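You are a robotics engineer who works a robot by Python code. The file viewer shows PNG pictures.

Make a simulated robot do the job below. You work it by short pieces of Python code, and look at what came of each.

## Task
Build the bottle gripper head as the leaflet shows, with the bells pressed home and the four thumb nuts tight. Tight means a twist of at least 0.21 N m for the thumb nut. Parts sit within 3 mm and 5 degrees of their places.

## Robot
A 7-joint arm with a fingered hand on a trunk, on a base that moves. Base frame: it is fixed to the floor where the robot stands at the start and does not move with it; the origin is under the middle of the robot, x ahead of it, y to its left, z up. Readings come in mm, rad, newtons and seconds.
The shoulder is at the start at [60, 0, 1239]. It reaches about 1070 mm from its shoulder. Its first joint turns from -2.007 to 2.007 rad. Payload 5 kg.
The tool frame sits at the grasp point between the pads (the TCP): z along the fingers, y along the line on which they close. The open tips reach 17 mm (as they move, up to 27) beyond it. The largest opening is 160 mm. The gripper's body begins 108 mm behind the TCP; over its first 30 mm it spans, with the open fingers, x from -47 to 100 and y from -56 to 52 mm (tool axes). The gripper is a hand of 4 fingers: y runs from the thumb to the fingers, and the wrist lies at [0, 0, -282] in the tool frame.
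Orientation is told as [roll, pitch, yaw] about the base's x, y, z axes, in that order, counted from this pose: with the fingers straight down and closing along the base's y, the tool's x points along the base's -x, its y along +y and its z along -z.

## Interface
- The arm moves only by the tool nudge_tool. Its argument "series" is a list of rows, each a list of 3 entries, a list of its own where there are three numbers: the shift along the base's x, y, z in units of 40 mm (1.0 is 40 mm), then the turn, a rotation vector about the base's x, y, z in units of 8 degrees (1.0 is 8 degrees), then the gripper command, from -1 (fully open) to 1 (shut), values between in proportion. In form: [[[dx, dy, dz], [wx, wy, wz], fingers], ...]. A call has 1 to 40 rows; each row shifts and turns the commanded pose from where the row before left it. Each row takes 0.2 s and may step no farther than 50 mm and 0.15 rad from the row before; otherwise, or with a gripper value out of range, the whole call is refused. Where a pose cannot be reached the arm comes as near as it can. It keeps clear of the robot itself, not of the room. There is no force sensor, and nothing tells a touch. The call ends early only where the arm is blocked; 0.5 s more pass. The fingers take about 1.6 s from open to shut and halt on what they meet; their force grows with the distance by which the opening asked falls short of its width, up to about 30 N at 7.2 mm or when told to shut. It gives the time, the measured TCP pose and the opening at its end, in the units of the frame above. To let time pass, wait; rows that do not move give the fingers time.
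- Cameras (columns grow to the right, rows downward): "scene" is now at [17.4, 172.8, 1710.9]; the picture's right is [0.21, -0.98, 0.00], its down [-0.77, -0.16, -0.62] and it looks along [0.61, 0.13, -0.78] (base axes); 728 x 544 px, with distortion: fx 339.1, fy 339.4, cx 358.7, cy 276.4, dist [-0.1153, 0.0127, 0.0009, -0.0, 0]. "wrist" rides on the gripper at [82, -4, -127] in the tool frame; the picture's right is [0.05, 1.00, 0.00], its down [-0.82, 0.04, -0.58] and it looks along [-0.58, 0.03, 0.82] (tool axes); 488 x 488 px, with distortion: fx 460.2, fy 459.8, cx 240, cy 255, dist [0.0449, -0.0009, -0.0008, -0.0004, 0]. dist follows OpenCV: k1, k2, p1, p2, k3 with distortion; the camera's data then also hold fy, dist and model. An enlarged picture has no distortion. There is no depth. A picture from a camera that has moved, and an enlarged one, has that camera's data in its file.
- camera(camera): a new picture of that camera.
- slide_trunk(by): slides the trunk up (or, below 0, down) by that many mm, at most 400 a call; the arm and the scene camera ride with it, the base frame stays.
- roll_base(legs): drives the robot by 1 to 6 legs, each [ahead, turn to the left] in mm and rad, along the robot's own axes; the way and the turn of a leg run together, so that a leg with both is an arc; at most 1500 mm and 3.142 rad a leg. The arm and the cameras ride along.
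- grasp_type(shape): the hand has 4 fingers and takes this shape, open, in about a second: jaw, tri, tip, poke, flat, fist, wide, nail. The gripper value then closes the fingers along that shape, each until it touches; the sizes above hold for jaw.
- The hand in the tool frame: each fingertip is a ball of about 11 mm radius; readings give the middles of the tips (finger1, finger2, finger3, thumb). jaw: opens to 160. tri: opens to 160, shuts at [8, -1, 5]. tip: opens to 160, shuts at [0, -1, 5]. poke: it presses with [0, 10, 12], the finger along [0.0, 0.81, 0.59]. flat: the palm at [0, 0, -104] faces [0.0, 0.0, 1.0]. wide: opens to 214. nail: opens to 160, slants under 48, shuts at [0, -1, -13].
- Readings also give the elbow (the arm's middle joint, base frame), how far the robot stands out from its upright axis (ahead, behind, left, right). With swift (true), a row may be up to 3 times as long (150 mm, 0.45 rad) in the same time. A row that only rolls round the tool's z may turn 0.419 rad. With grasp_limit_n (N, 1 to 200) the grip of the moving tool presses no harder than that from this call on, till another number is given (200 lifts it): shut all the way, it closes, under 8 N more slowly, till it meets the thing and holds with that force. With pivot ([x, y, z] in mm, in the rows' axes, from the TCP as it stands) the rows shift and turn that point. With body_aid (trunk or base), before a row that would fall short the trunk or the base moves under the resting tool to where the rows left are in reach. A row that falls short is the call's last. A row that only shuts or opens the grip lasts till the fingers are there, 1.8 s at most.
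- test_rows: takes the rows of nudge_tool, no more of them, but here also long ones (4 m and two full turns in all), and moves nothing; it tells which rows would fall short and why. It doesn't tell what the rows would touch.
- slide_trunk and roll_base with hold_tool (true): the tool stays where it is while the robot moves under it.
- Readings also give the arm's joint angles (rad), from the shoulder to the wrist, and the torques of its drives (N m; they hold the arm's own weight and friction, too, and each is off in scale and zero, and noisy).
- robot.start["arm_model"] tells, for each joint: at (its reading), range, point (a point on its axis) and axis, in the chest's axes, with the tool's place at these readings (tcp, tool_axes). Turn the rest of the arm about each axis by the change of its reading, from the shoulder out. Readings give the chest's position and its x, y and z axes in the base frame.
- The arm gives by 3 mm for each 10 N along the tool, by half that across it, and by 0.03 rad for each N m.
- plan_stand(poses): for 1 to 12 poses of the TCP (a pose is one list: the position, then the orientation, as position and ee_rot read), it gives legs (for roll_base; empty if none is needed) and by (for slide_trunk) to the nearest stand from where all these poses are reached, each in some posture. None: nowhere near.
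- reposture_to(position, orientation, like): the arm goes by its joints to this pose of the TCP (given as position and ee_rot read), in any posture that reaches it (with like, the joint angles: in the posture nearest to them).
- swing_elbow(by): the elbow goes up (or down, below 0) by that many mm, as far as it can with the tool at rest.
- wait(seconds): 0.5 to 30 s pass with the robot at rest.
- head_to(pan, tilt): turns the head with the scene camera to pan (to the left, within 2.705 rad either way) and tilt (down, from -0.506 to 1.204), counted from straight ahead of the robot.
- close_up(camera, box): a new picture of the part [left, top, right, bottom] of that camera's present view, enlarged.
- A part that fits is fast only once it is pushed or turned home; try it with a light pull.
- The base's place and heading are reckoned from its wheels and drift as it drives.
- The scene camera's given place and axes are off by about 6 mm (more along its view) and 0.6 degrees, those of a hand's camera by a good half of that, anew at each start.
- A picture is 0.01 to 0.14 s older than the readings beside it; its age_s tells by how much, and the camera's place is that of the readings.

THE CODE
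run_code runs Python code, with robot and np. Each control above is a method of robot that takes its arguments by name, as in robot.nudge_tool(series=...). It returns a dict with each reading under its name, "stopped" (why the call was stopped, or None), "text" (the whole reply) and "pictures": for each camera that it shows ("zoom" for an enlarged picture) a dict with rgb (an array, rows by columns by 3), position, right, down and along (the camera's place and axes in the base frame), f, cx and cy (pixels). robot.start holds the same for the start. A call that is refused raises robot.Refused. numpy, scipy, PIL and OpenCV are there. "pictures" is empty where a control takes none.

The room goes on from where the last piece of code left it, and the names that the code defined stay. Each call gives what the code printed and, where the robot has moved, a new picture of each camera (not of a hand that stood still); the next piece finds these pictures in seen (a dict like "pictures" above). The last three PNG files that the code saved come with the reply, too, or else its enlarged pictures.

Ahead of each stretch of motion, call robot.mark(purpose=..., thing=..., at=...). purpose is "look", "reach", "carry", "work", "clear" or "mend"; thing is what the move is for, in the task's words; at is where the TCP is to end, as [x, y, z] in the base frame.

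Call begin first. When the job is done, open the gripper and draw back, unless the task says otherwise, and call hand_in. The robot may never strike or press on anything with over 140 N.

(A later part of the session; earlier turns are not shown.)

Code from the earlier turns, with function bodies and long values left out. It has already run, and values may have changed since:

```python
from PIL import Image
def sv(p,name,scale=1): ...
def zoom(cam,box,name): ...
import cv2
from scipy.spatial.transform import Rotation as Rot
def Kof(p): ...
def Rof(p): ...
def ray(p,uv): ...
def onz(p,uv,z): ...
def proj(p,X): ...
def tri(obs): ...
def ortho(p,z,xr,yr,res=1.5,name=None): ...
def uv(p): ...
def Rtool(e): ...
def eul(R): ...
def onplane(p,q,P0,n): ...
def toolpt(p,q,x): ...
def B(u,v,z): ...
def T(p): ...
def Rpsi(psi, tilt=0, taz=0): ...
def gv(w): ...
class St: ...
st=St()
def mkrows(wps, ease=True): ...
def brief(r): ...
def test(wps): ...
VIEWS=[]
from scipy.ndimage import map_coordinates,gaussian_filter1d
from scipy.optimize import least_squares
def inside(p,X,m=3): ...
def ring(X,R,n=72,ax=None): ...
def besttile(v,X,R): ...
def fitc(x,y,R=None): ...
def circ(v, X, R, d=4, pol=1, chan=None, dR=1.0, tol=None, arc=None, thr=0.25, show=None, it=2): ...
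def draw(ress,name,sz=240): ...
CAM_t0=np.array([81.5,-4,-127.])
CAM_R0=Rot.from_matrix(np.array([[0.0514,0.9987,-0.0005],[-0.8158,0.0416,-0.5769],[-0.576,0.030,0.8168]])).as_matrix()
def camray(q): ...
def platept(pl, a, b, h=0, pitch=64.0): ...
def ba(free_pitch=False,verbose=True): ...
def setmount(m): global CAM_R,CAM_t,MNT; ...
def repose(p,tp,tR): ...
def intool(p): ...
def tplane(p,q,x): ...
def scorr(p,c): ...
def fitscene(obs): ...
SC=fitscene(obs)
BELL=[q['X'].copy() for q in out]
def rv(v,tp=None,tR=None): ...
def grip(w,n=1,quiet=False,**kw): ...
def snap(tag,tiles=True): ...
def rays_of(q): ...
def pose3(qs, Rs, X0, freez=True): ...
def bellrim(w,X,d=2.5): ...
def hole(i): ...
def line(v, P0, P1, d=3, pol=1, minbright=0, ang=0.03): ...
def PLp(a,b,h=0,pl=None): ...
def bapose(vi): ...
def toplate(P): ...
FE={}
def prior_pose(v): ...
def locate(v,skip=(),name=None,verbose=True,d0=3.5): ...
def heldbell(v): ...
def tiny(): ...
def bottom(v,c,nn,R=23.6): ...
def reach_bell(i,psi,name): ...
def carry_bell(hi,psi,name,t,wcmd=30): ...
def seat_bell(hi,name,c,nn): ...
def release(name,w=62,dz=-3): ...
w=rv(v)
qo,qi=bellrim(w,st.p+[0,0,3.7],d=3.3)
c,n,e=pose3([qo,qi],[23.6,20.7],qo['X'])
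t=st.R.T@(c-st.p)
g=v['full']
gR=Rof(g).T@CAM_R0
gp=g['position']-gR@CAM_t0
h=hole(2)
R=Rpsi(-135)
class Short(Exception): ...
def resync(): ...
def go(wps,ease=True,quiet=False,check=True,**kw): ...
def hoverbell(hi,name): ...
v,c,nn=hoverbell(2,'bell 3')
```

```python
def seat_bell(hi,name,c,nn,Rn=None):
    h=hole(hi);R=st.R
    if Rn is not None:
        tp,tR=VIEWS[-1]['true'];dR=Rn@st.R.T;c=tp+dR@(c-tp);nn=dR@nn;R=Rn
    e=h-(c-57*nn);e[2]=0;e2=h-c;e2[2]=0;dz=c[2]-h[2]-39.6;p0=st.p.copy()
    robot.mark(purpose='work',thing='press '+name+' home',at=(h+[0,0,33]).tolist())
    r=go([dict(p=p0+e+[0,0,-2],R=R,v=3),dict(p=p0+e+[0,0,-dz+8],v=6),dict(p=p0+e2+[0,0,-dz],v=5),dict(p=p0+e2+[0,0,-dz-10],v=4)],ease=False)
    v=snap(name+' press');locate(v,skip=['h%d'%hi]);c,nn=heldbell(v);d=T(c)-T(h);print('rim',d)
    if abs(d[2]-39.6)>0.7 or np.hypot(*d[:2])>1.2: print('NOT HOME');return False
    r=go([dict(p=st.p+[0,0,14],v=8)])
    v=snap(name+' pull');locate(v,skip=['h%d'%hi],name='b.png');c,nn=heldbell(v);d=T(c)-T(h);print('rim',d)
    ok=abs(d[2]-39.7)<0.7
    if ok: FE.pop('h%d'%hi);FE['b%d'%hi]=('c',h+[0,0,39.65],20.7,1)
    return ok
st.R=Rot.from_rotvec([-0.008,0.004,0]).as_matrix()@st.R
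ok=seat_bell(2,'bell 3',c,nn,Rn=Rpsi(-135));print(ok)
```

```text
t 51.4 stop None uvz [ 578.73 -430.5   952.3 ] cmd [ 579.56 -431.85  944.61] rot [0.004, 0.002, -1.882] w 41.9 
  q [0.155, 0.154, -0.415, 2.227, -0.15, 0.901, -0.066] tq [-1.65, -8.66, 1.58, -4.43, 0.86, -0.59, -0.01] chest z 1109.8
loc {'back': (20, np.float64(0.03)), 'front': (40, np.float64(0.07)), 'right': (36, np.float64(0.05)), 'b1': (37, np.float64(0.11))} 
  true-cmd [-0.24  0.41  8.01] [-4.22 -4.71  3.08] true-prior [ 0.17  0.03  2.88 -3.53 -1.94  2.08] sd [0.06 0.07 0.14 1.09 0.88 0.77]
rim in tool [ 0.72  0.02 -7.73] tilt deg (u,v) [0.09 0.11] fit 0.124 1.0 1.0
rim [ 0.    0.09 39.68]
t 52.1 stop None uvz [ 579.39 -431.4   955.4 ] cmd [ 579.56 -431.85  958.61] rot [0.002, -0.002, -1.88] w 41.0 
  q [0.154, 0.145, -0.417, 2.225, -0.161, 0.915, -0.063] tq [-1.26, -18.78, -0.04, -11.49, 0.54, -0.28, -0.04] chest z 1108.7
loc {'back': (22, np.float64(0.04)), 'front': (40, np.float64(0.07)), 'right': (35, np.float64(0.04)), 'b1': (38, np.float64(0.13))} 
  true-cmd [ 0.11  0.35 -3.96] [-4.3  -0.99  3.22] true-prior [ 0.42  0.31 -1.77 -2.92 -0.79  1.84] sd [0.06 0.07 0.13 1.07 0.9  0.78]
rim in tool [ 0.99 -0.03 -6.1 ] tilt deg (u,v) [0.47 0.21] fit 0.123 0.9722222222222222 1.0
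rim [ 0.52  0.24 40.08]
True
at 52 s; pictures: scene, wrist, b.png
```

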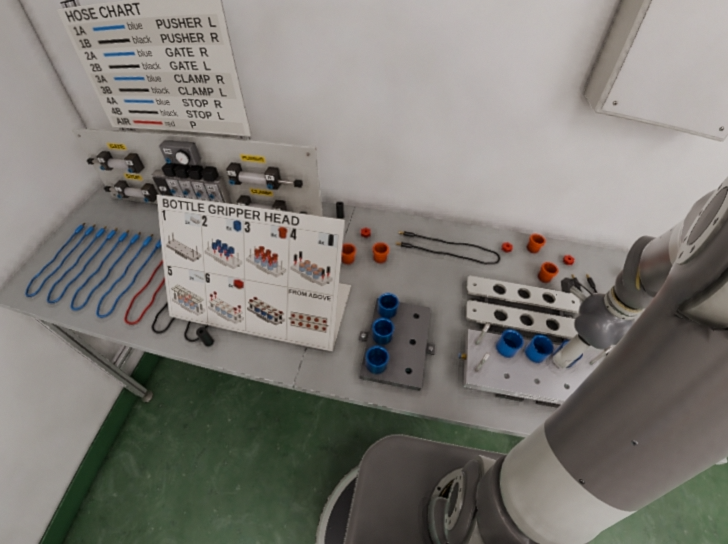

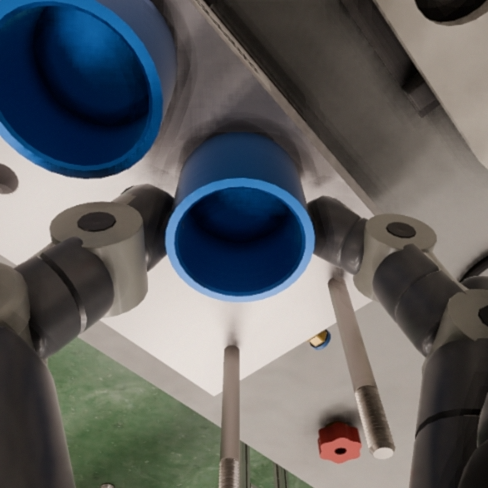

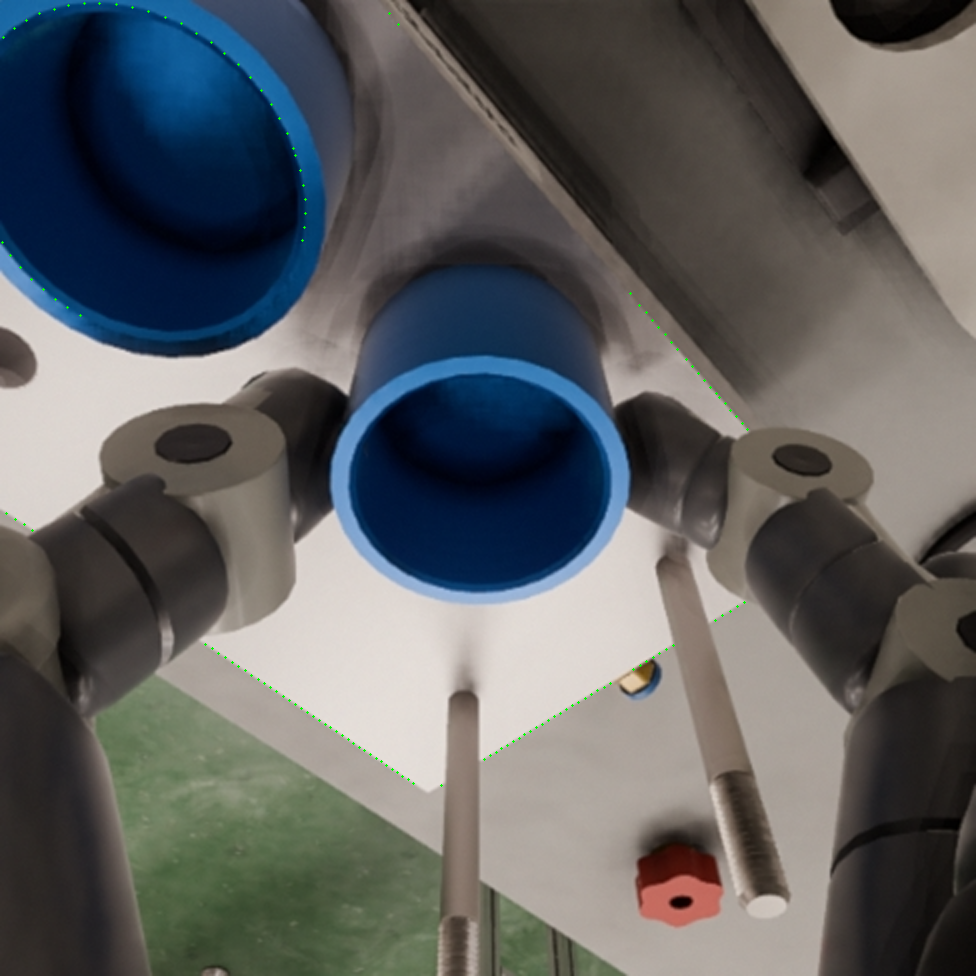

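```python
def reach_bell(i,psi,name,via=None):
    b=BELL[i].copy();b[2]=930.8;p0=st.p.copy();R=Rpsi(psi)
    robot.mark(purpose='reach',thing=name,at=b.tolist())
    up=np.r_[p0[:2],1040];ov=np.r_[b[:2],1036]
    r=go([dict(p=p0+[0,0,20],v=18),dict(p=up,b=25)]+(via or [])+[dict(p=ov,R=R,w=64,b=45),dict(p=b+[0,0,25],v=36),dict(p=b,v=16)])
    v=snap(name+' open');w=rv(v);qo,qi=bellrim(w,b+[0,0,3.7],d=3.8);c,n,e=pose3([qo,qi],[23.6,20.7],qo['X']);t=st.R.T@(c-st.p);print('bell in tool',t,round(e,3));return v,t
release('bell 3')
v,t=reach_bell(0,-180,'bell 4');tiny()
```

```text
released 49.2 52.9
t 57.0 stop None uvz [632.39 -28.85 930.6 ] cmd [632.26 -31.51 930.8 ] rot [0.004, 0.002, -2.669] w 63.1 
  q [-0.349, 0.279, 0.12, 2.105, -0.286, 0.881, 1.857] tq [-0.74, -20.69, 0.83, -8.81, -0.03, -0.12, -0.07] chest z 1109.9
bell in tool [ 1.22  1.47 -3.91] 0.075
at 57 s; pictures: scene, wrist, t.png
```

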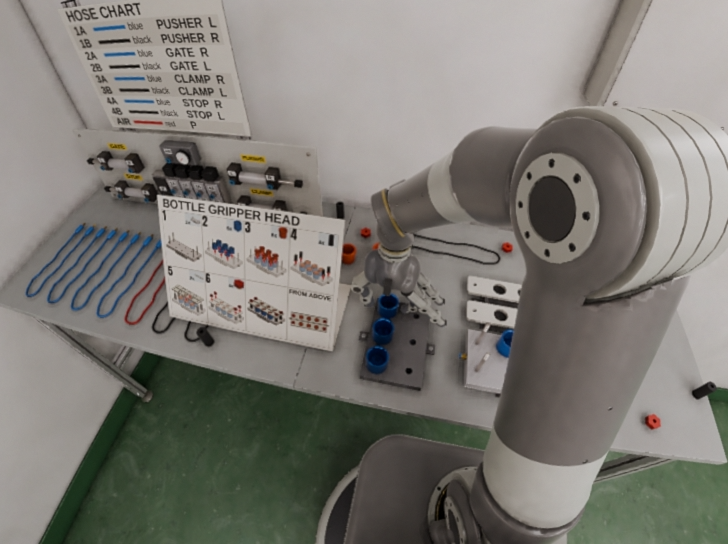

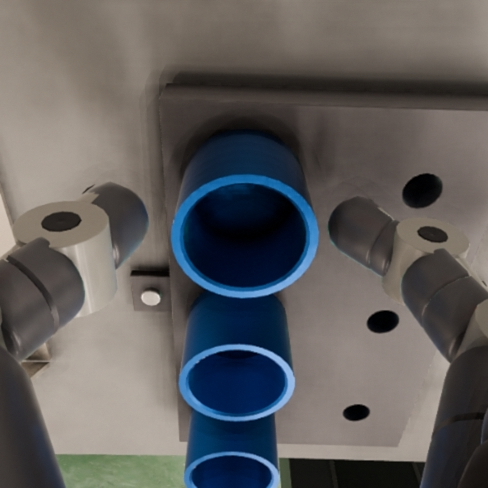

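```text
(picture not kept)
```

```python
def carry_bell(hi,psi,name,t,via,wcmd=30,hov=60):
    h=hole(hi);R=Rpsi(psi);p0=st.p.copy()
    wps=[dict(p=p0+[0,0,26],v=16)]+via+[dict(p=h+[0,0,hov]-R@[t[0],0.3,0],R=R,v=30)]
    rows=mkrows(wps)[0];tt=robot.test_rows(series=rows)['text'];assert 'every row' in tt,tt
    r=grip(wcmd)
    robot.mark(purpose='carry',thing=name,at=(h+[0,0,36]).tolist())
    r=go(wps);return hoverbell(hi,name)
h=hole(5)
v,c,nn=carry_bell(5,-225,'bell 4',t,[dict(p=st.p+[0,0,138],b=70),dict(p=B(570,-280,1070),R=Rpsi(-212),b=50),dict(p=h+[0,0,128],R=Rpsi(-225),b=30)])
```

```text
t 58.3 stop None uvz [632.43 -29.21 930.3 ] cmd [632.26 -31.51 930.8 ] rot [0.004, 0.002, -2.669] w 42.2 
  q [-0.349, 0.279, 0.12, 2.107, -0.286, 0.881, 1.857] tq [-0.43, -20.55, 0.98, -9.74, 0.02, -0.1, -0.13] chest z 1109.9
  tips [-0.1, 29.8, 5.4] [0.4, -33.3, 3.0]
t 62.2 stop None uvz [ 513.75 -430.16  979.4 ] cmd [ 515.18 -430.68  980.67] rot [-0.001, 0.001, 2.825] w 42.0 
  q [0.134, -0.042, -0.497, 2.349, -0.284, 0.967, 1.506] tq [-0.95, -11.1, 1.05, -9.35, -0.17, -0.19, -0.06] chest z 1109.9
loc {'front': (90, np.float64(0.04)), 'right': (16, np.float64(0.02)), 'b1': (19, np.float64(0.13))} 
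  true-cmd [-0.89 -1.73 -1.83] [-0.18 -3.34 -3.07] true-prior [ 0.55 -1.89 -1.13 -0.91 -2.92 -1.08] sd [0.1  0.15 0.11 2.22 1.21 1.04]
rim in tool [ 2.91 -0.5  -4.58] tilt deg (u,v) [ 0.05 -0.35] fit 0.177 0.6805555555555556 0.7013888888888888
rim [ 0.85 -2.36 62.75] spigot tip [ 0.79 -2.01  5.75]
at 62 s; pictures: scene, wrist, a.png
```

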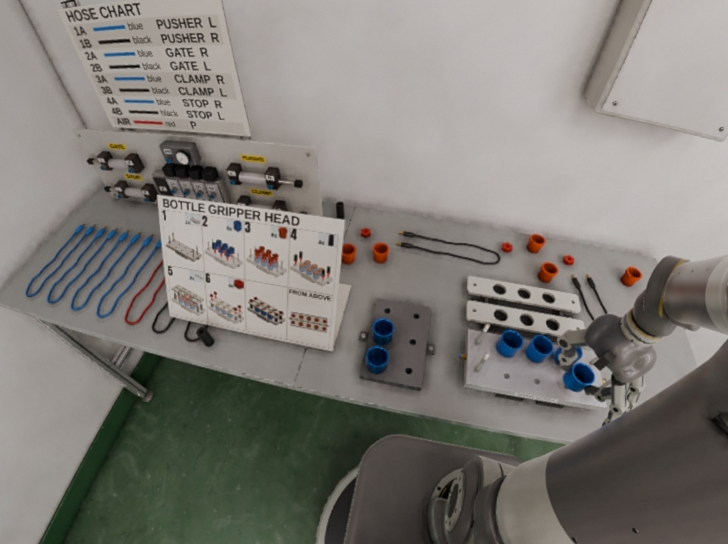

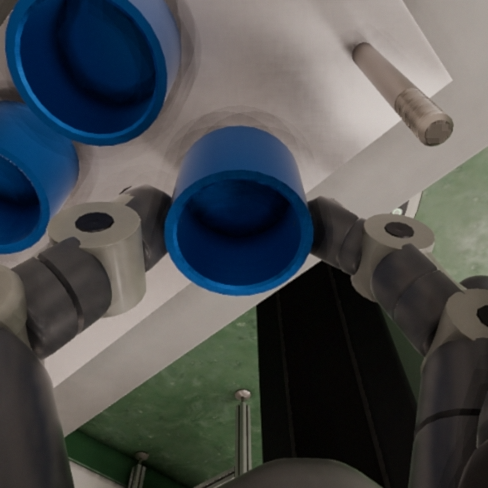

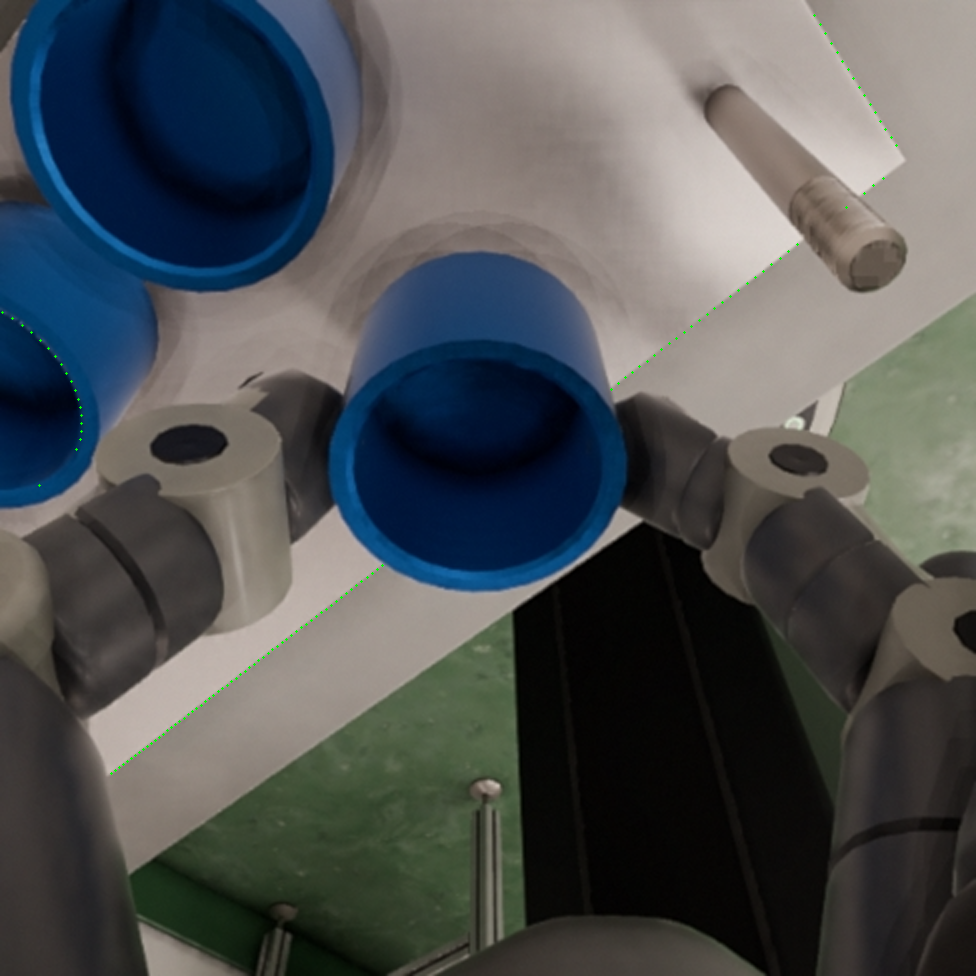

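```python
def frame(n):
    n=n/np.linalg.norm(n);ex=np.cross([0,1.,0],n);ex/=np.linalg.norm(ex);return ex,np.cross(n,ex),n
def edge_search(w,P,N,feat,d,thr,pol):
    # P: 3D points, N: 3D outward directions; strongest step of feat along the image normal. returns rays (world)
    pics=[w] if 'rgb' in w else (w['tiles']+[w['full']]);done=np.zeros(len(P),bool);idx=[];D=[]
    for p in pics:
        m=inside(p,P+N*d)&inside(p,P-N*d)&~done
        if not m.any(): continue
        done|=m;F=feat(p['rgb'].astype(float));rr=np.linspace(-d,d,max(int(2*d*p['f']/np.linalg.norm(P[m][0]-p['position'])*2),15))
        Q=P[m][:,None]+rr[None,:,None]*N[m][:,None];u=proj(p,Q.reshape(-1,3));I=map_coordinates(F,[u[:,1],u[:,0]],order=1,mode='nearest').reshape(m.sum(),-1)
        g=gaussian_filter1d(I,2.,axis=1,order=1);g=np.abs(g) if pol==0 else pol*g
        j=g[:,2:-2].argmax(1)+2;i=np.arange(len(j));ok=(g[i,j]>thr)&(g[i,j]>=g[i,j-1])&(g[i,j]>=g[i,j+1]);den=g[i,j-1]-2*g[i,j]+g[i,j+1]
        s=rr[j]+(rr[1]-rr[0])*.5*(g[i,j-1]-g[i,j+1])/np.where(den==0,-1,den);E=P[m]+s[:,None]*N[m]-p['position']
        idx+=list(np.nonzero(m)[0][ok]);D+=list((E/np.linalg.norm(E,axis=1)[:,None])[ok])
    return np.array(idx,int),np.array(D).reshape(-1,3)
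blue=lambda im:im[...,2]-im[...,0]
grey=lambda im:im.mean(2)
def fitrev(w,c,n,parts,ds=(2.5,1.0,0.6),name=None,fixz=None,tilt_sd=None):
    # body of revolution. parts: (kind, R, depth below c, azimuth range deg from the camera side, feat, pol, thr); kind 'c' circle, 's' side outline from depth a to b
    full=w if 'rgb' in w else w['full'];o=np.array(full['position']);c=np.array(c,float);n=np.array(n,float)
    for d in ds:
        M=[];n=n/np.linalg.norm(n);e1=o-c;e1=e1-n*(e1@n);dist=np.linalg.norm(e1);e1/=dist;e2=np.cross(n,e1)
        for kind,R,h,az,feat,pol,thr in parts:
            if kind=='c':
                a=np.radians(np.arange(az[0],az[1]+.1,3 if R>10 else 6));N=np.outer(np.cos(a),e1)+np.outer(np.sin(a),e2);P=c-n*h+R*N
            else:
                a0=np.arccos(R/dist);hs=np.arange(h[0],h[1],1.);N=np.vstack([np.tile(np.cos(a0)*e1+s*np.sin(a0)*e2,(len(hs),1)) for s in az]);P=c-np.outer(np.tile(hs,len(az)),n)+R*N
            i,D=edge_search(w,P,N,feat,min(d,R*0.6),thr,pol);M.append((kind,R,h,D))
        def res(x):
            nn=np.r_[x[3:5],1.];nn/=np.linalg.norm(nn);out=[]
            for kind,R,h,D in M:
                if kind=='c':
                    cc=x[:3]-nn*h;Q=o+D*((cc-o)@nn/(D@nn))[:,None];out.append(np.linalg.norm(Q-cc,axis=1)-R)
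                else:
                    k=np.cross(D,nn);out.append(np.abs(k@(x[:3]-o))/np.linalg.norm(k,axis=1)-R)
            return out
        def F(x):
            ex=[]
            if fixz is not None: ex.append([(x[2]-fixz[0])/fixz[1]*0.1*3])
            if tilt_sd is not None: ex.append(x[3:5]/tilt_sd*0.1*3)
            return np.concatenate(res(x)+ex)
        x=np.r_[c,n[:2]/n[2]]
        for fs in ((0.5,0.12) if d>1.5 else (0.12,)): x=least_squares(F,x,loss='cauchy',f_scale=fs).x
        c=x[:3];n=np.r_[x[3:5],1.];n/=np.linalg.norm(n)
    rs=res(x);info=[(int((np.abs(e)<0.25).sum()),len(e),round(float(np.median(e)),2) if len(e) else None) for e in rs]
    if name:
        u=proj(full,c);S=4;h=int(max(p[1] for p in parts)*full['f']/np.linalg.norm(c-o)*1.3+25);uu=np.atleast_2d(proj(full,o+np.vstack([m[3] for m in M])*100));u=(uu.min(0)+uu.max(0))/2;h=np.ptp(uu,axis=0).max()/2+12;S=350/h
        Mx=np.array([[S,0,350-S*u[0]],[0,S,350-S*u[1]]]);im=cv2.warpAffine(np.ascontiguousarray(full['rgb']).astype(np.uint8),Mx,(700,700),flags=cv2.INTER_CUBIC)
        for q,e in zip(uu,np.concatenate(rs)): cv2.circle(im,tuple(np.round(Mx@[*q,1]).astype(int).tolist()),2,(0,255,0) if abs(e)<0.25 else (255,0,0),-1)
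        Image.fromarray(im).save(name)
    return c,n,info
BELLM=[('c',23.6,0,(95,265),blue,-1,1.5),('c',23.6,36.9,(-60,60),blue,-1,1.5),('s',23.6,(20,35),(1,-1),blue,-1,1.5),('c',23.6,0,(-70,70),grey,0,1.0)]
for vv in VIEWS:
    if 'true' in vv and len(vv['tiles']):
        tp,tR=vv['true'];w=rv(vv,tp,tR);c_,n_,info=fitrev(w,tp+tR@[1,0,-5],-tR[:,2],BELLM,ds=(3,1.5,.7),name='a.png')
        print(vv['tag'],tR.T@(c_-tp),np.degrees(uv(n_)),toplate(c_),info)
```

```text
bell1 hover [ 0.44  0.36 -3.87] [ 1.18 -0.4 ] [32.1  63.52 65.7 ] [(57, 57, 0.0), (41, 41, 0.03), (0, 29, -0.34), (47, 47, -0.0)]
bell1 in [ 0.65  0.34 -4.12] [ 1.62 -0.12] [33.46 63.72 46.55] [(57, 57, 0.01), (41, 41, 0.03), (0, 29, -0.36), (47, 47, -0.01)]
bell1 press [ 0.26 -0.08 -5.15] [-0.06 -0.21] [31.88 63.65 39.26] [(57, 57, 0.01), (41, 41, 0.03), (2, 29, -0.33), (47, 47, -0.0)]
bell1 press2 [ 0.26  0.42 -6.41] [-0.07 -0.27] [31.9  63.56 39.3 ] [(57, 57, 0.0), (41, 41, 0.04), (1, 28, -0.34), (47, 47, -0.01)]
bell1 pull [ 0.34 -0.01 -4.38] [ 0.36 -0.14] [32.26 63.69 39.45] [(57, 57, 0.01), (41, 41, 0.03), (1, 30, -0.32), (47, 47, -0.0)]
bell 2 hover [-1.13  0.82 -3.73] [ 0.74 -0.92] [34.29 -0.72 63.86] [(57, 57, 0.0), (41, 41, 0.04), (0, 27, -0.36), (47, 47, -0.01)]
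bell 2 press [-1.14  1.   -5.68] [-0.04 -0.23] [31.92 -0.34 39.3 ] [(57, 57, -0.01), (41, 41, 0.04), (0, 26, -0.37), (47, 47, -0.01)]
bell 2 pull [-1.15  1.04 -3.38] [-0.31 -0.55] [31.76 -0.35 39.85] [(57, 57, -0.0), (41, 41, 0.04), (0, 29, -0.37), (47, 47, -0.01)]
bell 3 hover [ 0.56  0.06 -6.05] [ 0.42 -0.5 ] [-19.17 143.96 117.51] [(57, 57, -0.0), (41, 41, 0.03), (15, 29, -0.24), (47, 47, -0.01)]
bell 3 hover [ 0.78  0.2  -5.98] [ 0.88 -0.06] [ 31.51 -63.78  65.29] [(57, 57, -0.0), (41, 41, 0.03), (1, 29, -0.34), (47, 47, -0.0)]
bell 3 press [ 0.58  0.03 -7.52] [-0.11 -0.04] [ 31.91 -64.02  39.47] [(57, 57, 0.0), (40, 40, 0.04), (1, 28, -0.33), (47, 47, -0.01)]
bell 3 pull [ 0.79 -0.03 -5.81] [0.45 0.1 ] [ 32.38 -63.92  39.79] [(57, 57, 0.01), (41, 41, 0.04), (0, 30, -0.36), (47, 47, -0.01)]
bell 4 hover [ 2.57 -0.49 -4.29] [ 0.09 -0.35] [-31.42 -66.13  62.47] [(57, 57, 0.01), (41, 41, 0.03), (18, 30, -0.23), (42, 47, -0.0)]
at 62 s; pictures: a.png
```

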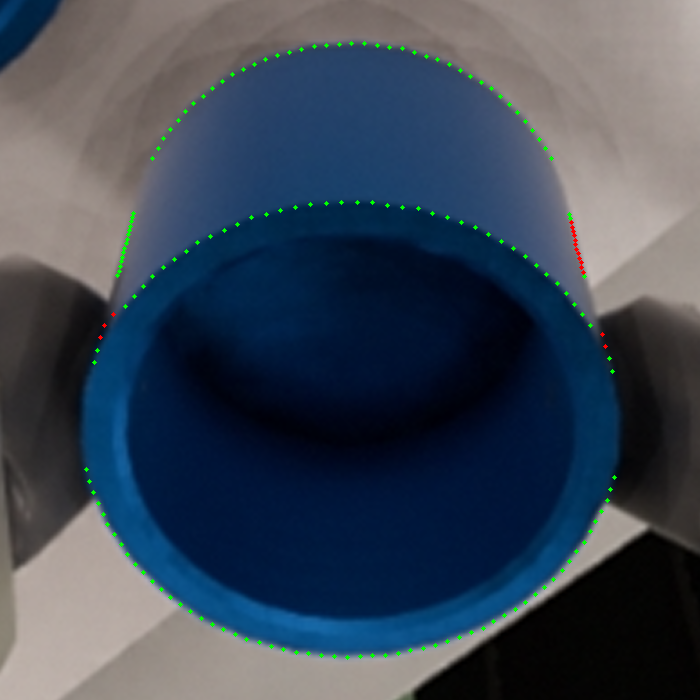

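```python
BELLM=[('c',23.6,0,(95,265),blue,-1,1.5),('c',23.6,36.9,(-60,60),blue,-1,1.5),('c',23.6,0,(-70,70),grey,0,1.0)]
def heldbell(v):
    tp,tR=v['true'];w=rv(v,tp,tR);c,nn,info=fitrev(w,tp+tR@[1,0,-5],-tR[:,2],BELLM,ds=(3.5,1.5,.7));c=c+[0,0,0.28]
    print('rim in tool',tR.T@(c-tp),'tilt deg (u,v)',np.degrees(uv(nn)),info);return c,nn
def addbell(i):
    FE.pop('h%d'%i,None);FE['b%d'%i]=('c',hole(i)+[0,0,39.65],20.7,1);FE['bo%d'%i]=('c',hole(i)+[0,0,39.5],23.6,0)
for i in (0,1,2): addbell(i)
v=VIEWS[-1];locate(v,skip=['h5'],name='a.png');c,nn=heldbell(v);print(toplate(c),toplate(c-57*nn))
zs=zoom('scene',[490,325,610,415],'b.png');z2=scorr(zs,SC);ob=[]
for i in (3,4):
    q=circ(z2,hole(i),6.3,d=3);print(i,toplate(q['X']),q['R'],q['frac'])
for X in (hole(0)+[0,0,39.5],hole(1)+[0,0,39.5],c):
    q=circ(z2,X,23.6,d=3,pol=0);print(toplate(q['X']),q['R'],q['frac'])
```

```text
loc {'front': (89, np.float64(0.07)), 'right': (16, np.float64(0.05)), 'bo1': (30, np.float64(0.15)), 'bo2': (54, np.float64(0.17))} 
  true-cmd [-0.92 -2.03 -1.59] [ 4.19 -2.24 -6.08] true-prior [ 0.67 -2.17 -0.88  3.46 -1.83 -4.1 ] sd [0.07 0.08 0.1  1.37 0.89 0.68]
rim in tool [ 2.61 -0.5  -4.64] tilt deg (u,v) [ 0.  -0.6] [(57, 57, -0.0), (41, 41, -0.0), (42, 47, -0.01)]
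[-31.43 -66.49  63.05] [-31.42 -65.89   6.05]
3 [-32.02  64.08   0.  ] 6.2866572161205765 1.0
4 [-32.1  -0.    0. ] 6.302359707769788 1.0
[33.55 63.9  39.5 ] 23.451465004623167 0.7777777777777778
[32.97 -0.61 39.5 ] 23.46868569537594 1.0
[-29.83 -66.82  63.05] 23.314695901025445 1.0
at 62 s; pictures: a.png, b.png
```

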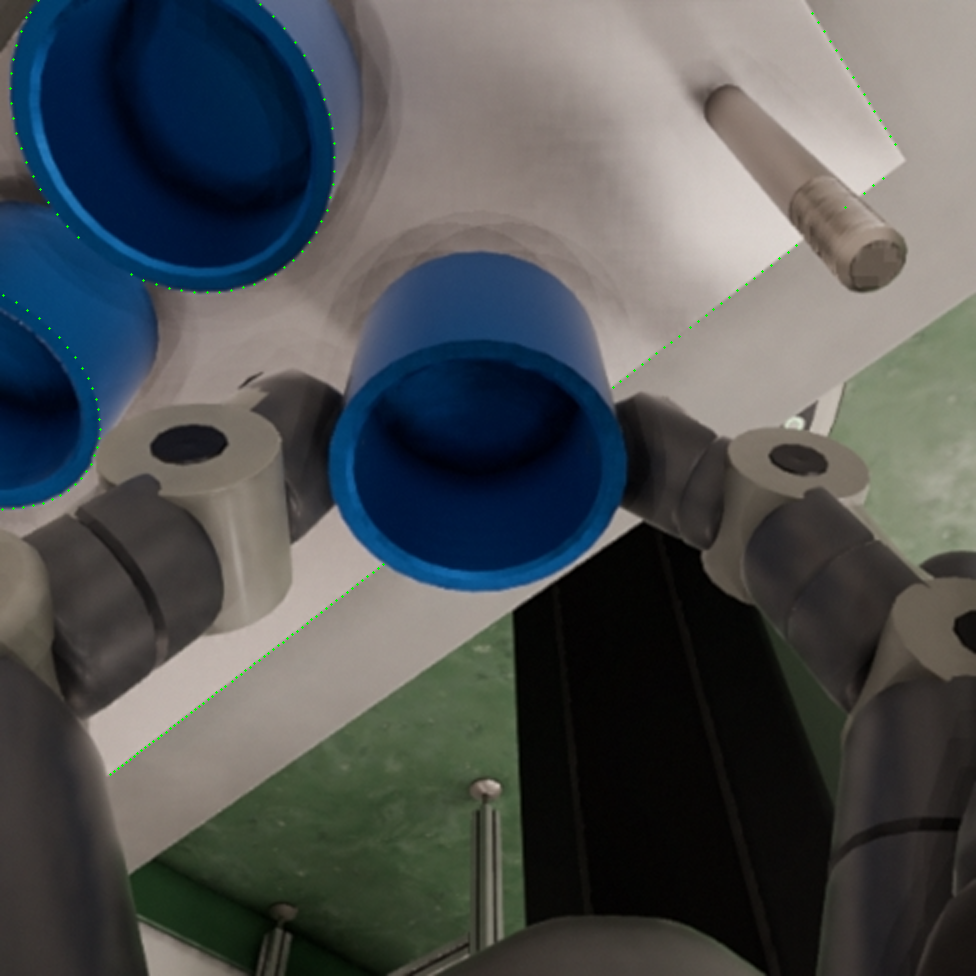

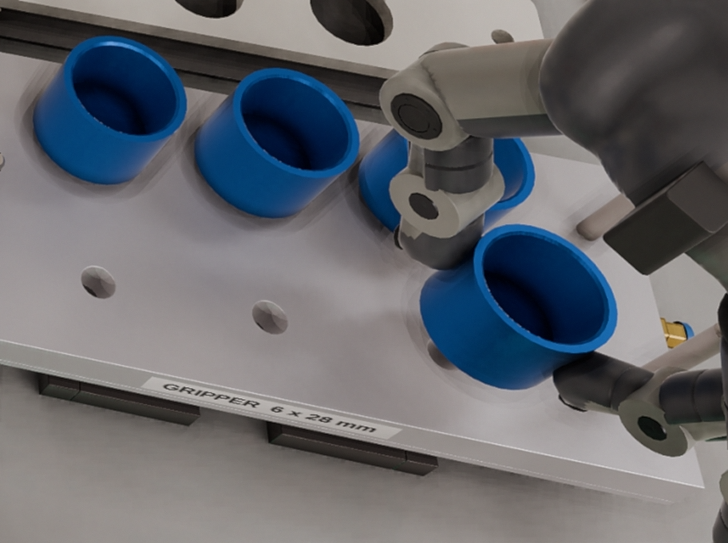

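```python
vt=[x for x in VIEWS if x['tag']=='bell 4 open'][0];w=rv(vt);out=[]
hs=[]
for q0 in [(422,190),(382,321),(356,412)]:
    q=circ(w,onz(w['full'],q0,895),6.5,d=3,dR=1.2);out.append(q);hs.append(q)
rs=[]
for i in (0,2):
    b=BELL[i]+B(1.2,-1.5,0);q=circ(w,b,20.7,d=2.5,pol=1,dR=.5,tol=.2);out.append(q);rs.append(q)
    q=circ(w,q['X'],23.6,d=1.,pol=0,dR=.5,tol=.2);out.append(q);rs.append(q)
for q in hs+rs: print(T(q['X']),round(q['R'],2),q['frac'])
cz=w['full']['position'][2]
ph=np.linalg.norm(hs[0]['X']-hs[2]['X'])/2;pr=(np.linalg.norm(rs[0]['X']-rs[2]['X'])+np.linalg.norm(rs[1]['X']-rs[3]['X']))/2
print(ph,pr,np.linalg.norm(hs[0]['X']-hs[1]['X']),np.linalg.norm(hs[1]['X']-hs[2]['X']),'tray z',cz-(cz-895)*70/ph,'rim z',cz-(cz-935)*70/pr)
draw(out,'a.png',170)
```

```text
[ 634.35 -102.87  895.  ] 7.67 0.9930555555555556
[ 564.26 -103.74  895.  ] 7.67 1.0
[ 493.95 -104.59  895.  ] 7.62 1.0
[633.67 -32.96 935.  ] 20.75 1.0
[633.64 -32.95 935.  ] 23.5 1.0
[563.3  -33.74 935.  ] 20.77 0.8541666666666666
[563.3  -33.75 935.  ] 23.6 1.0
70.20214977953898 70.36175812382729 70.09214925155078 70.3121516412273 tray z 895.4687761972065 rim z 935.6313416679629
at 62 s; pictures: a.png
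```

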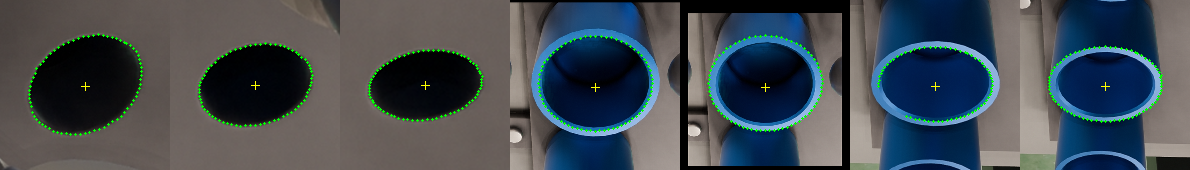

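```python
ok=seat_bell(5,'bell 4',c,nn);print(ok)
if ok: addbell(5)
```

```text
t 64.1 stop None uvz [ 513.54 -428.59  954.2 ] cmd [ 514.58 -428.2   947.22] rot [0.004, 0.008, 2.827] w 42.4 
  q [0.136, 0.01, -0.499, 2.384, -0.225, 0.866, 1.513] tq [-1.39, -4.96, 1.27, -5.01, 0.63, -0.84, -0.06] chest z 1109.0
loc {'front': (83, np.float64(0.04)), 'right': (16, np.float64(0.03)), 'bo2': (35, np.float64(0.09))} 
  true-cmd [-1.37 -1.55  5.88] [-2.4  -8.36 -4.05] true-prior [-0.13 -1.95  1.61 -0.03 -5.51 -2.38] sd [0.1  0.05 0.22 1.78 1.02 0.97]
rim in tool [ 2.52  0.31 -6.24] tilt deg (u,v) [-0.38  0.23] [(57, 57, -0.01), (41, 41, -0.0), (42, 47, -0.01)]
rim [-1.11  0.03 38.69]
NOT HOME
False
at 64 s; pictures: scene, wrist, 351_zoom.png, 352_zoom.png, 353_zoom.png
```

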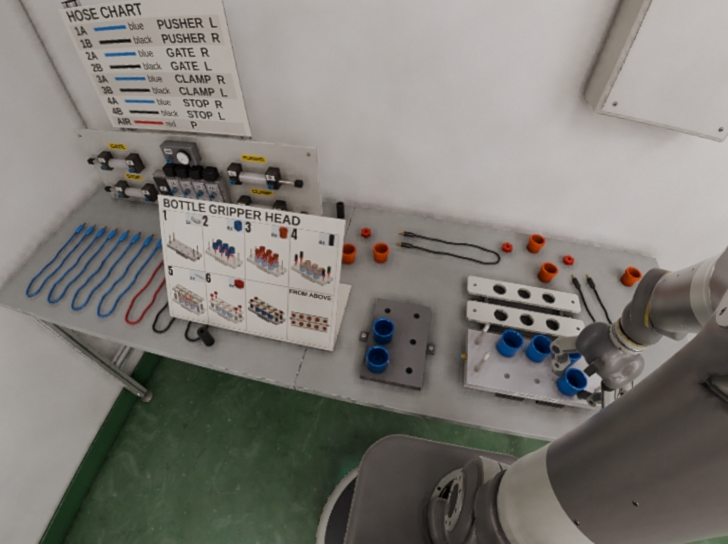

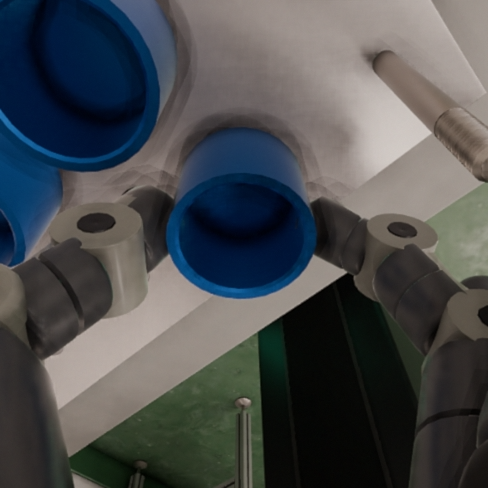

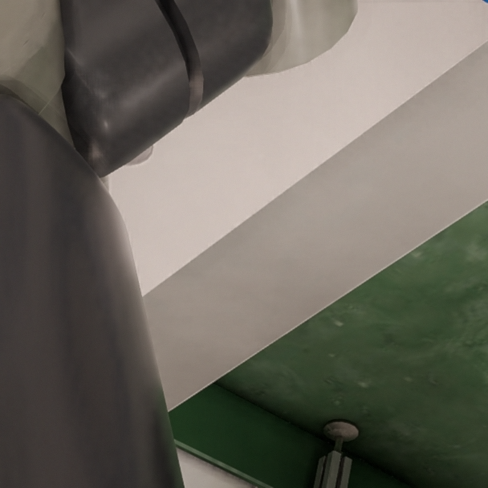

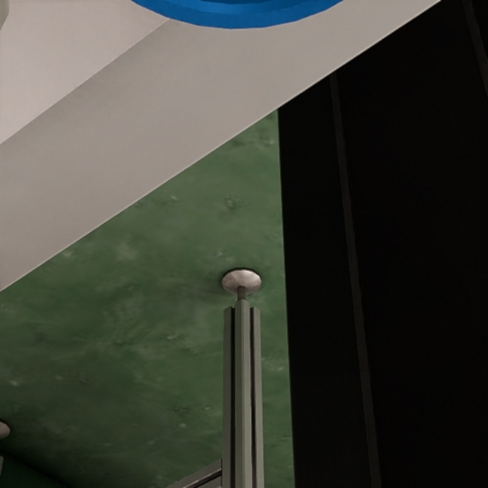

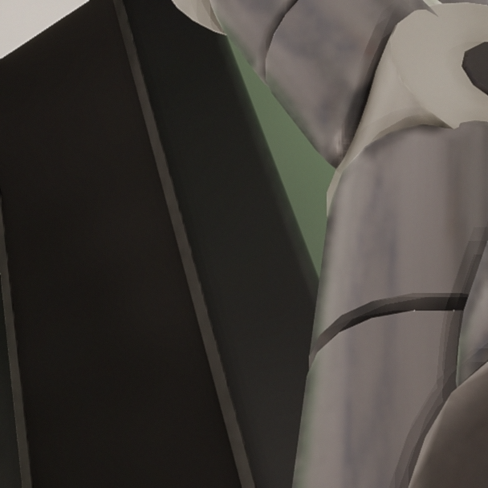

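```python
def prior_pose(v):
    cp,cR=v['cmd'];rp,rR=v['rd'];g=v['full'];gR=Rof(g).T@CAM_R0;gp=g['position']-gR@CAM_t0
    if np.linalg.norm((rp+gp)/2-cp)>2.8: return (rp+gp)/2,Rot.from_matrix([rR,gR]).mean().as_matrix()
    return (cp+rp+gp)/3,Rot.from_matrix([cR,rR,gR]).mean().as_matrix()
def scene_rims(ids,name='b.png',box=[485,320,605,410]):
    z2=scorr(zoom('scene',box,name),SC)
    for i in ids:
        q=circ(z2,hole(i)+[0,0,39.5],23.5,d=3,pol=0)
        if q: print('scene rim',i,T(q['X'])-T(hole(i)),round(q['R'],2),round(q['frac'],2))
scene_rims([0,1,5])
r=go([dict(p=st.p+[0,0,13],v=8)])
v=snap('bell 4 pull');locate(v,skip=['h5'],name='a.png');c,nn=heldbell(v);print('rim',T(c)-T(hole(5)))
scene_rims([0,1,5])
```

```text
scene rim 0 [ 1.56 -0.03 39.5 ] 23.44 0.77
scene rim 1 [ 1.05 -0.51 39.5 ] 23.44 0.74
scene rim 5 [ 0.75 -0.17 39.5 ] 23.41 1.0
t 64.8 stop None uvz [ 513.86 -427.97  956.7 ] cmd [ 514.58 -428.2   960.22] rot [0.004, 0.001, 2.827] w 41.9 
  q [0.136, 0.0, -0.497, 2.382, -0.237, 0.883, 1.513] tq [-0.6, -13.72, 0.5, -10.92, 0.42, -0.09, -0.12] chest z 1109.3
loc {'front': (82, np.float64(0.04)), 'right': (16, np.float64(0.03)), 'bo2': (36, np.float64(0.07))} 
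  true-cmd [-1.83 -1.71 -4.97] [-1.53 -2.76 -4.14] true-prior [-0.32 -1.76 -1.18  2.22 -3.18 -0.78] sd [0.1  0.05 0.22 1.76 1.03 0.96]
rim in tool [-0.28  0.06 -2.84] tilt deg (u,v) [-3.97  3.61] [(49, 57, -0.04), (40, 41, 0.02), (17, 29, -0.04)]
rim [-3.33  2.01 37.42]
scene rim 0 [ 1.64 -0.22 39.5 ] 23.43 0.77
scene rim 1 [ 1.1  -0.72 39.5 ] 23.46 0.81
scene rim 5 [ 0.65 -0.51 39.5 ] 23.43 1.0
at 65 s; pictures: scene, wrist, a.png, b.png
```

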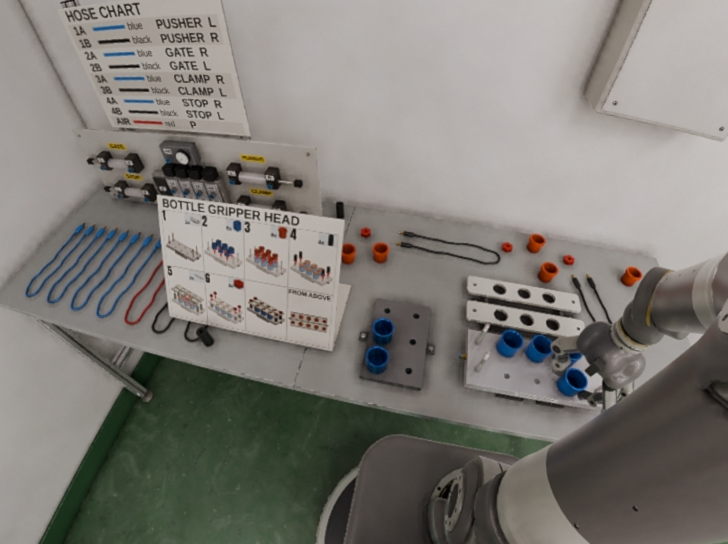

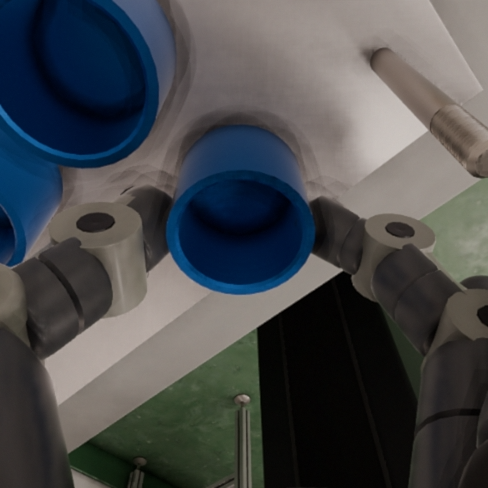

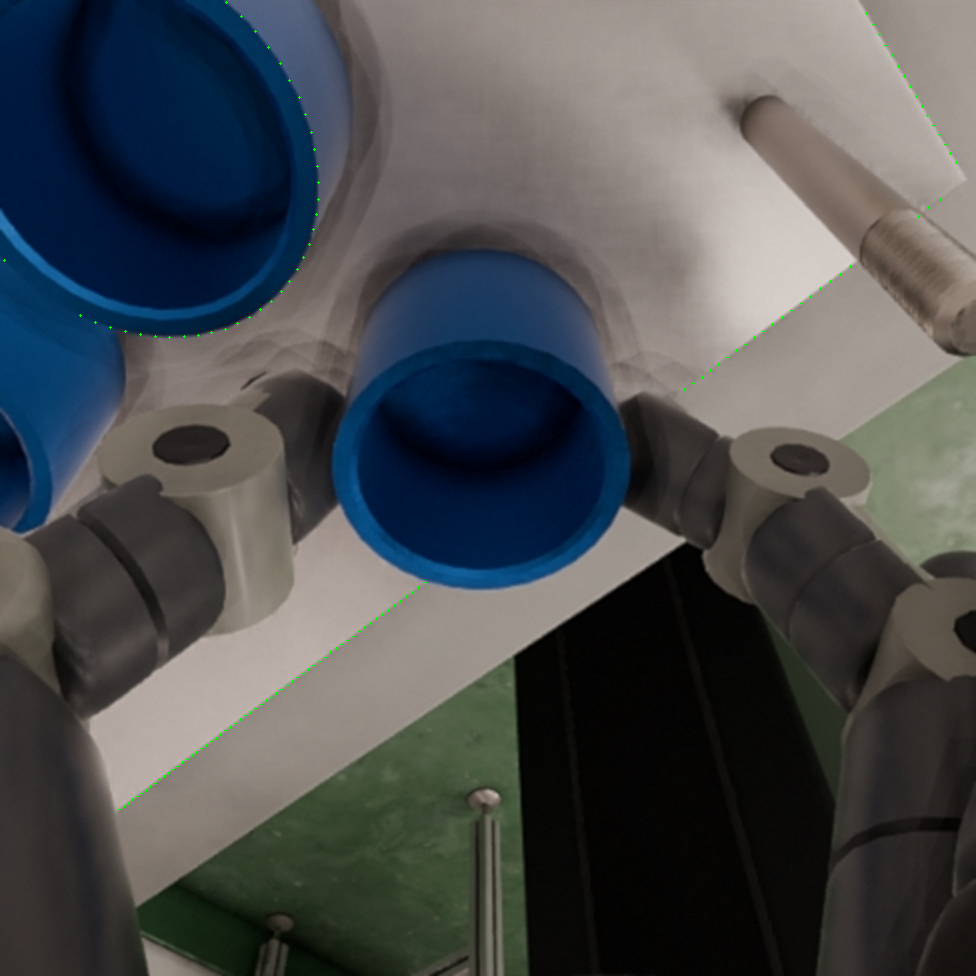

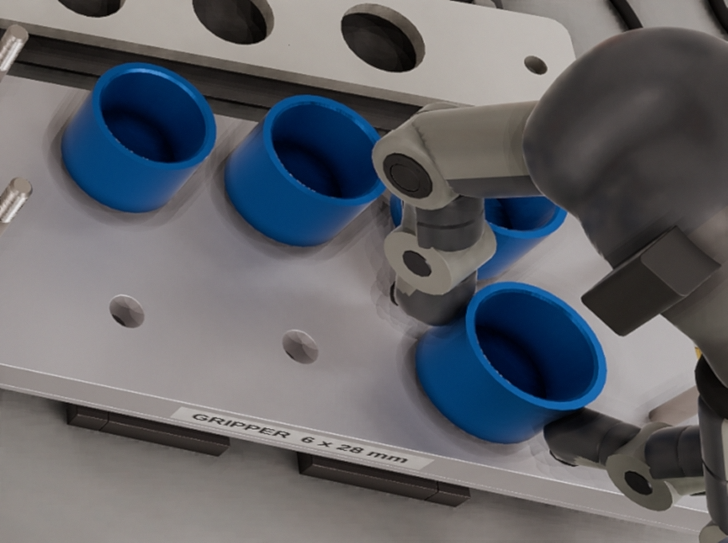

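```python
def fitbell(w,c0,n0):
    c,nn,info=fitrev(w,c0,n0,BELLM[:2],ds=(4,1.5),tilt_sd=0.02)
    c,nn,info=fitrev(w,c,nn,BELLM,ds=(1.2,.7));return c+[0,0,0.28],nn,info
def heldbell(v):
    tp,tR=v['true'];c,nn,info=fitbell(rv(v,tp,tR),tp+tR@[1,0,-5],-tR[:,2])
    print('rim in tool',tR.T@(c-tp),'tilt deg (u,v)',np.degrees(uv(nn)),info);return c,nn
c,nn=heldbell(v);print(T(c)-T(hole(5)))
addbell(5)
def reach_bell(i,psi,name,via=None,off=(0,0,0)):
    b=BELL[i]+B(*off);b[2]=930.8;p0=st.p.copy();R=Rpsi(psi)
    robot.mark(purpose='reach',thing=name,at=b.tolist())
    up=np.r_[p0[:2],1040];ov=np.r_[b[:2],1036]
    r=go([dict(p=p0+[0,0,20],v=18),dict(p=up,b=25)]+(via or [])+[dict(p=ov,R=R,w=64,b=45),dict(p=b+[0,0,25],v=36),dict(p=b,v=16)])
    v=snap(name+' open');c,nn,info=fitbell(rv(v),b+[0,0,3.7],[0,0,1.]);t=st.R.T@(c-st.p);print('bell in tool',t,info);return v,t
release('bell 4')
v,t=reach_bell(2,-180,'bell 5',via=[dict(p=B(550,-260,1042),R=Rpsi(-208),b=60)],off=(1.5,-1.3,0));tiny()
```

```text
rim in tool [ 2.64  0.06 -4.38] tilt deg (u,v) [-0.64  0.1 ] [(57, 57, -0.0), (41, 41, 0.01), (43, 47, -0.01)]
[-1.28 -0.06 38.97]
released 49.9 65.6
t 69.7 stop None uvz [561.7  -31.32 929.4 ] cmd [563.83 -33.68 930.8 ] rot [0.0, 0.0, -2.674] w 63.9 
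  q [-0.349, 0.154, 0.192, 2.288, -0.262, 0.819, 1.953] tq [-0.65, -16.44, 0.7, -8.21, -0.09, -0.18, -0.08] chest z 1109.2
bell in tool [ 1.12 -0.77 -5.23] [(54, 54, -0.02), (37, 37, 0.01), (46, 47, -0.01)]
at 70 s; pictures: scene, wrist, t.png
```

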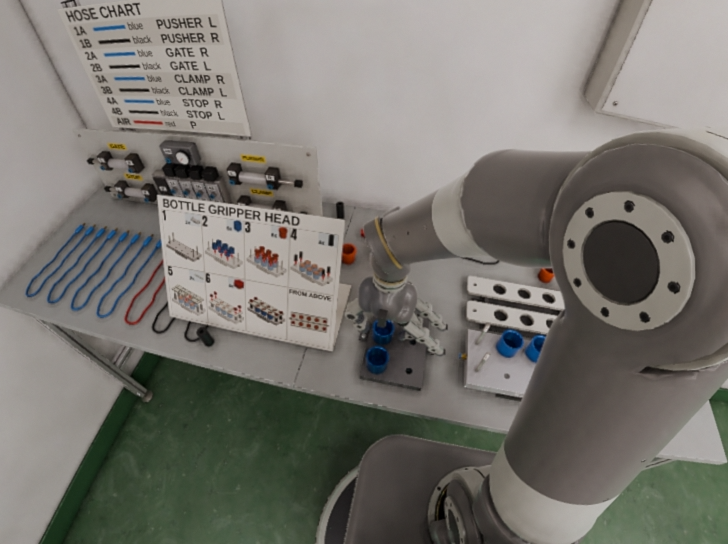

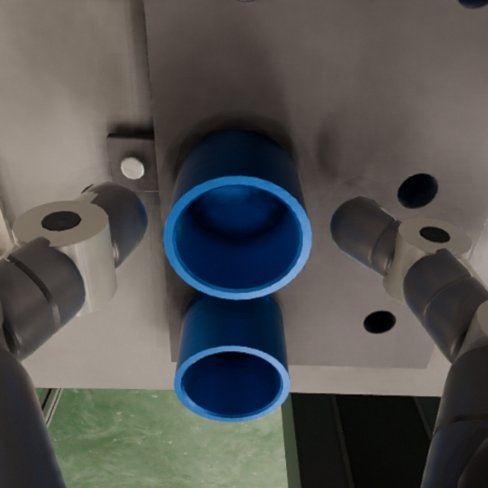

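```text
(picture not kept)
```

```python
h=hole(4)
v,c,nn=carry_bell(4,-225,'bell 5',t,[dict(p=st.p+[0,0,138],b=70),dict(p=B(560,-270,1070),R=Rpsi(-215),b=40),dict(p=h+[0,0,122],R=Rpsi(-225),b=25)],hov=60)
z2=scorr(zoom('scene',[485,320,605,410],'b.png'),SC)
q=circ(z2,c,23.5,d=3,pol=0)
if q: print('scene held',T(q['X'])-T(h),q['R'],q['frac'])
```

```text
t 71.0 stop None uvz [561.83 -31.5  929.3 ] cmd [563.83 -33.68 930.8 ] rot [0.0, 0.0, -2.674] w 41.5 
  q [-0.349, 0.154, 0.192, 2.288, -0.262, 0.819, 1.953] tq [-0.49, -16.49, 0.82, -8.83, -0.08, -0.04, -0.1] chest z 1109.2
  tips [-0.4, 30.5, 5.2] [0.1, -32.5, 2.2]
t 74.5 stop None uvz [ 512.99 -367.54  979.5 ] cmd [ 514.49 -366.75  980.67] rot [0.004, 0.003, 2.829] w 41.3 
  q [0.087, -0.133, -0.367, 2.436, -0.326, 0.967, 1.712] tq [-0.62, -9.83, 1.34, -9.36, -0.2, -0.16, -0.06] chest z 1108.8
loc {'front': (58, np.float64(0.09)), 'bo1': (51, np.float64(0.16)), 'b5': (57, np.float64(0.08)), 'bo5': (64, np.float64(0.16))} 
  true-cmd [-1.35 -2.21 -1.89] [-3.64  2.25 -0.07] true-prior [ 0.54 -1.69 -0.96 -1.26  3.16  0.18] sd [0.07 0.06 0.12 1.73 1.23 0.9 ]
rim in tool [ 2.34 -0.05 -5.62] tilt deg (u,v) [-0.14 -0.16] [(57, 57, -0.01), (41, 41, -0.0), (44, 47, -0.01)]
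rim [-0.22 -2.82 63.73] spigot tip [-0.08 -2.66  6.73]
scene held [ 0.95 -3.64 63.73] 23.440801190846 0.8888888888888888
at 74 s; pictures: scene, wrist, a.png, b.png
```

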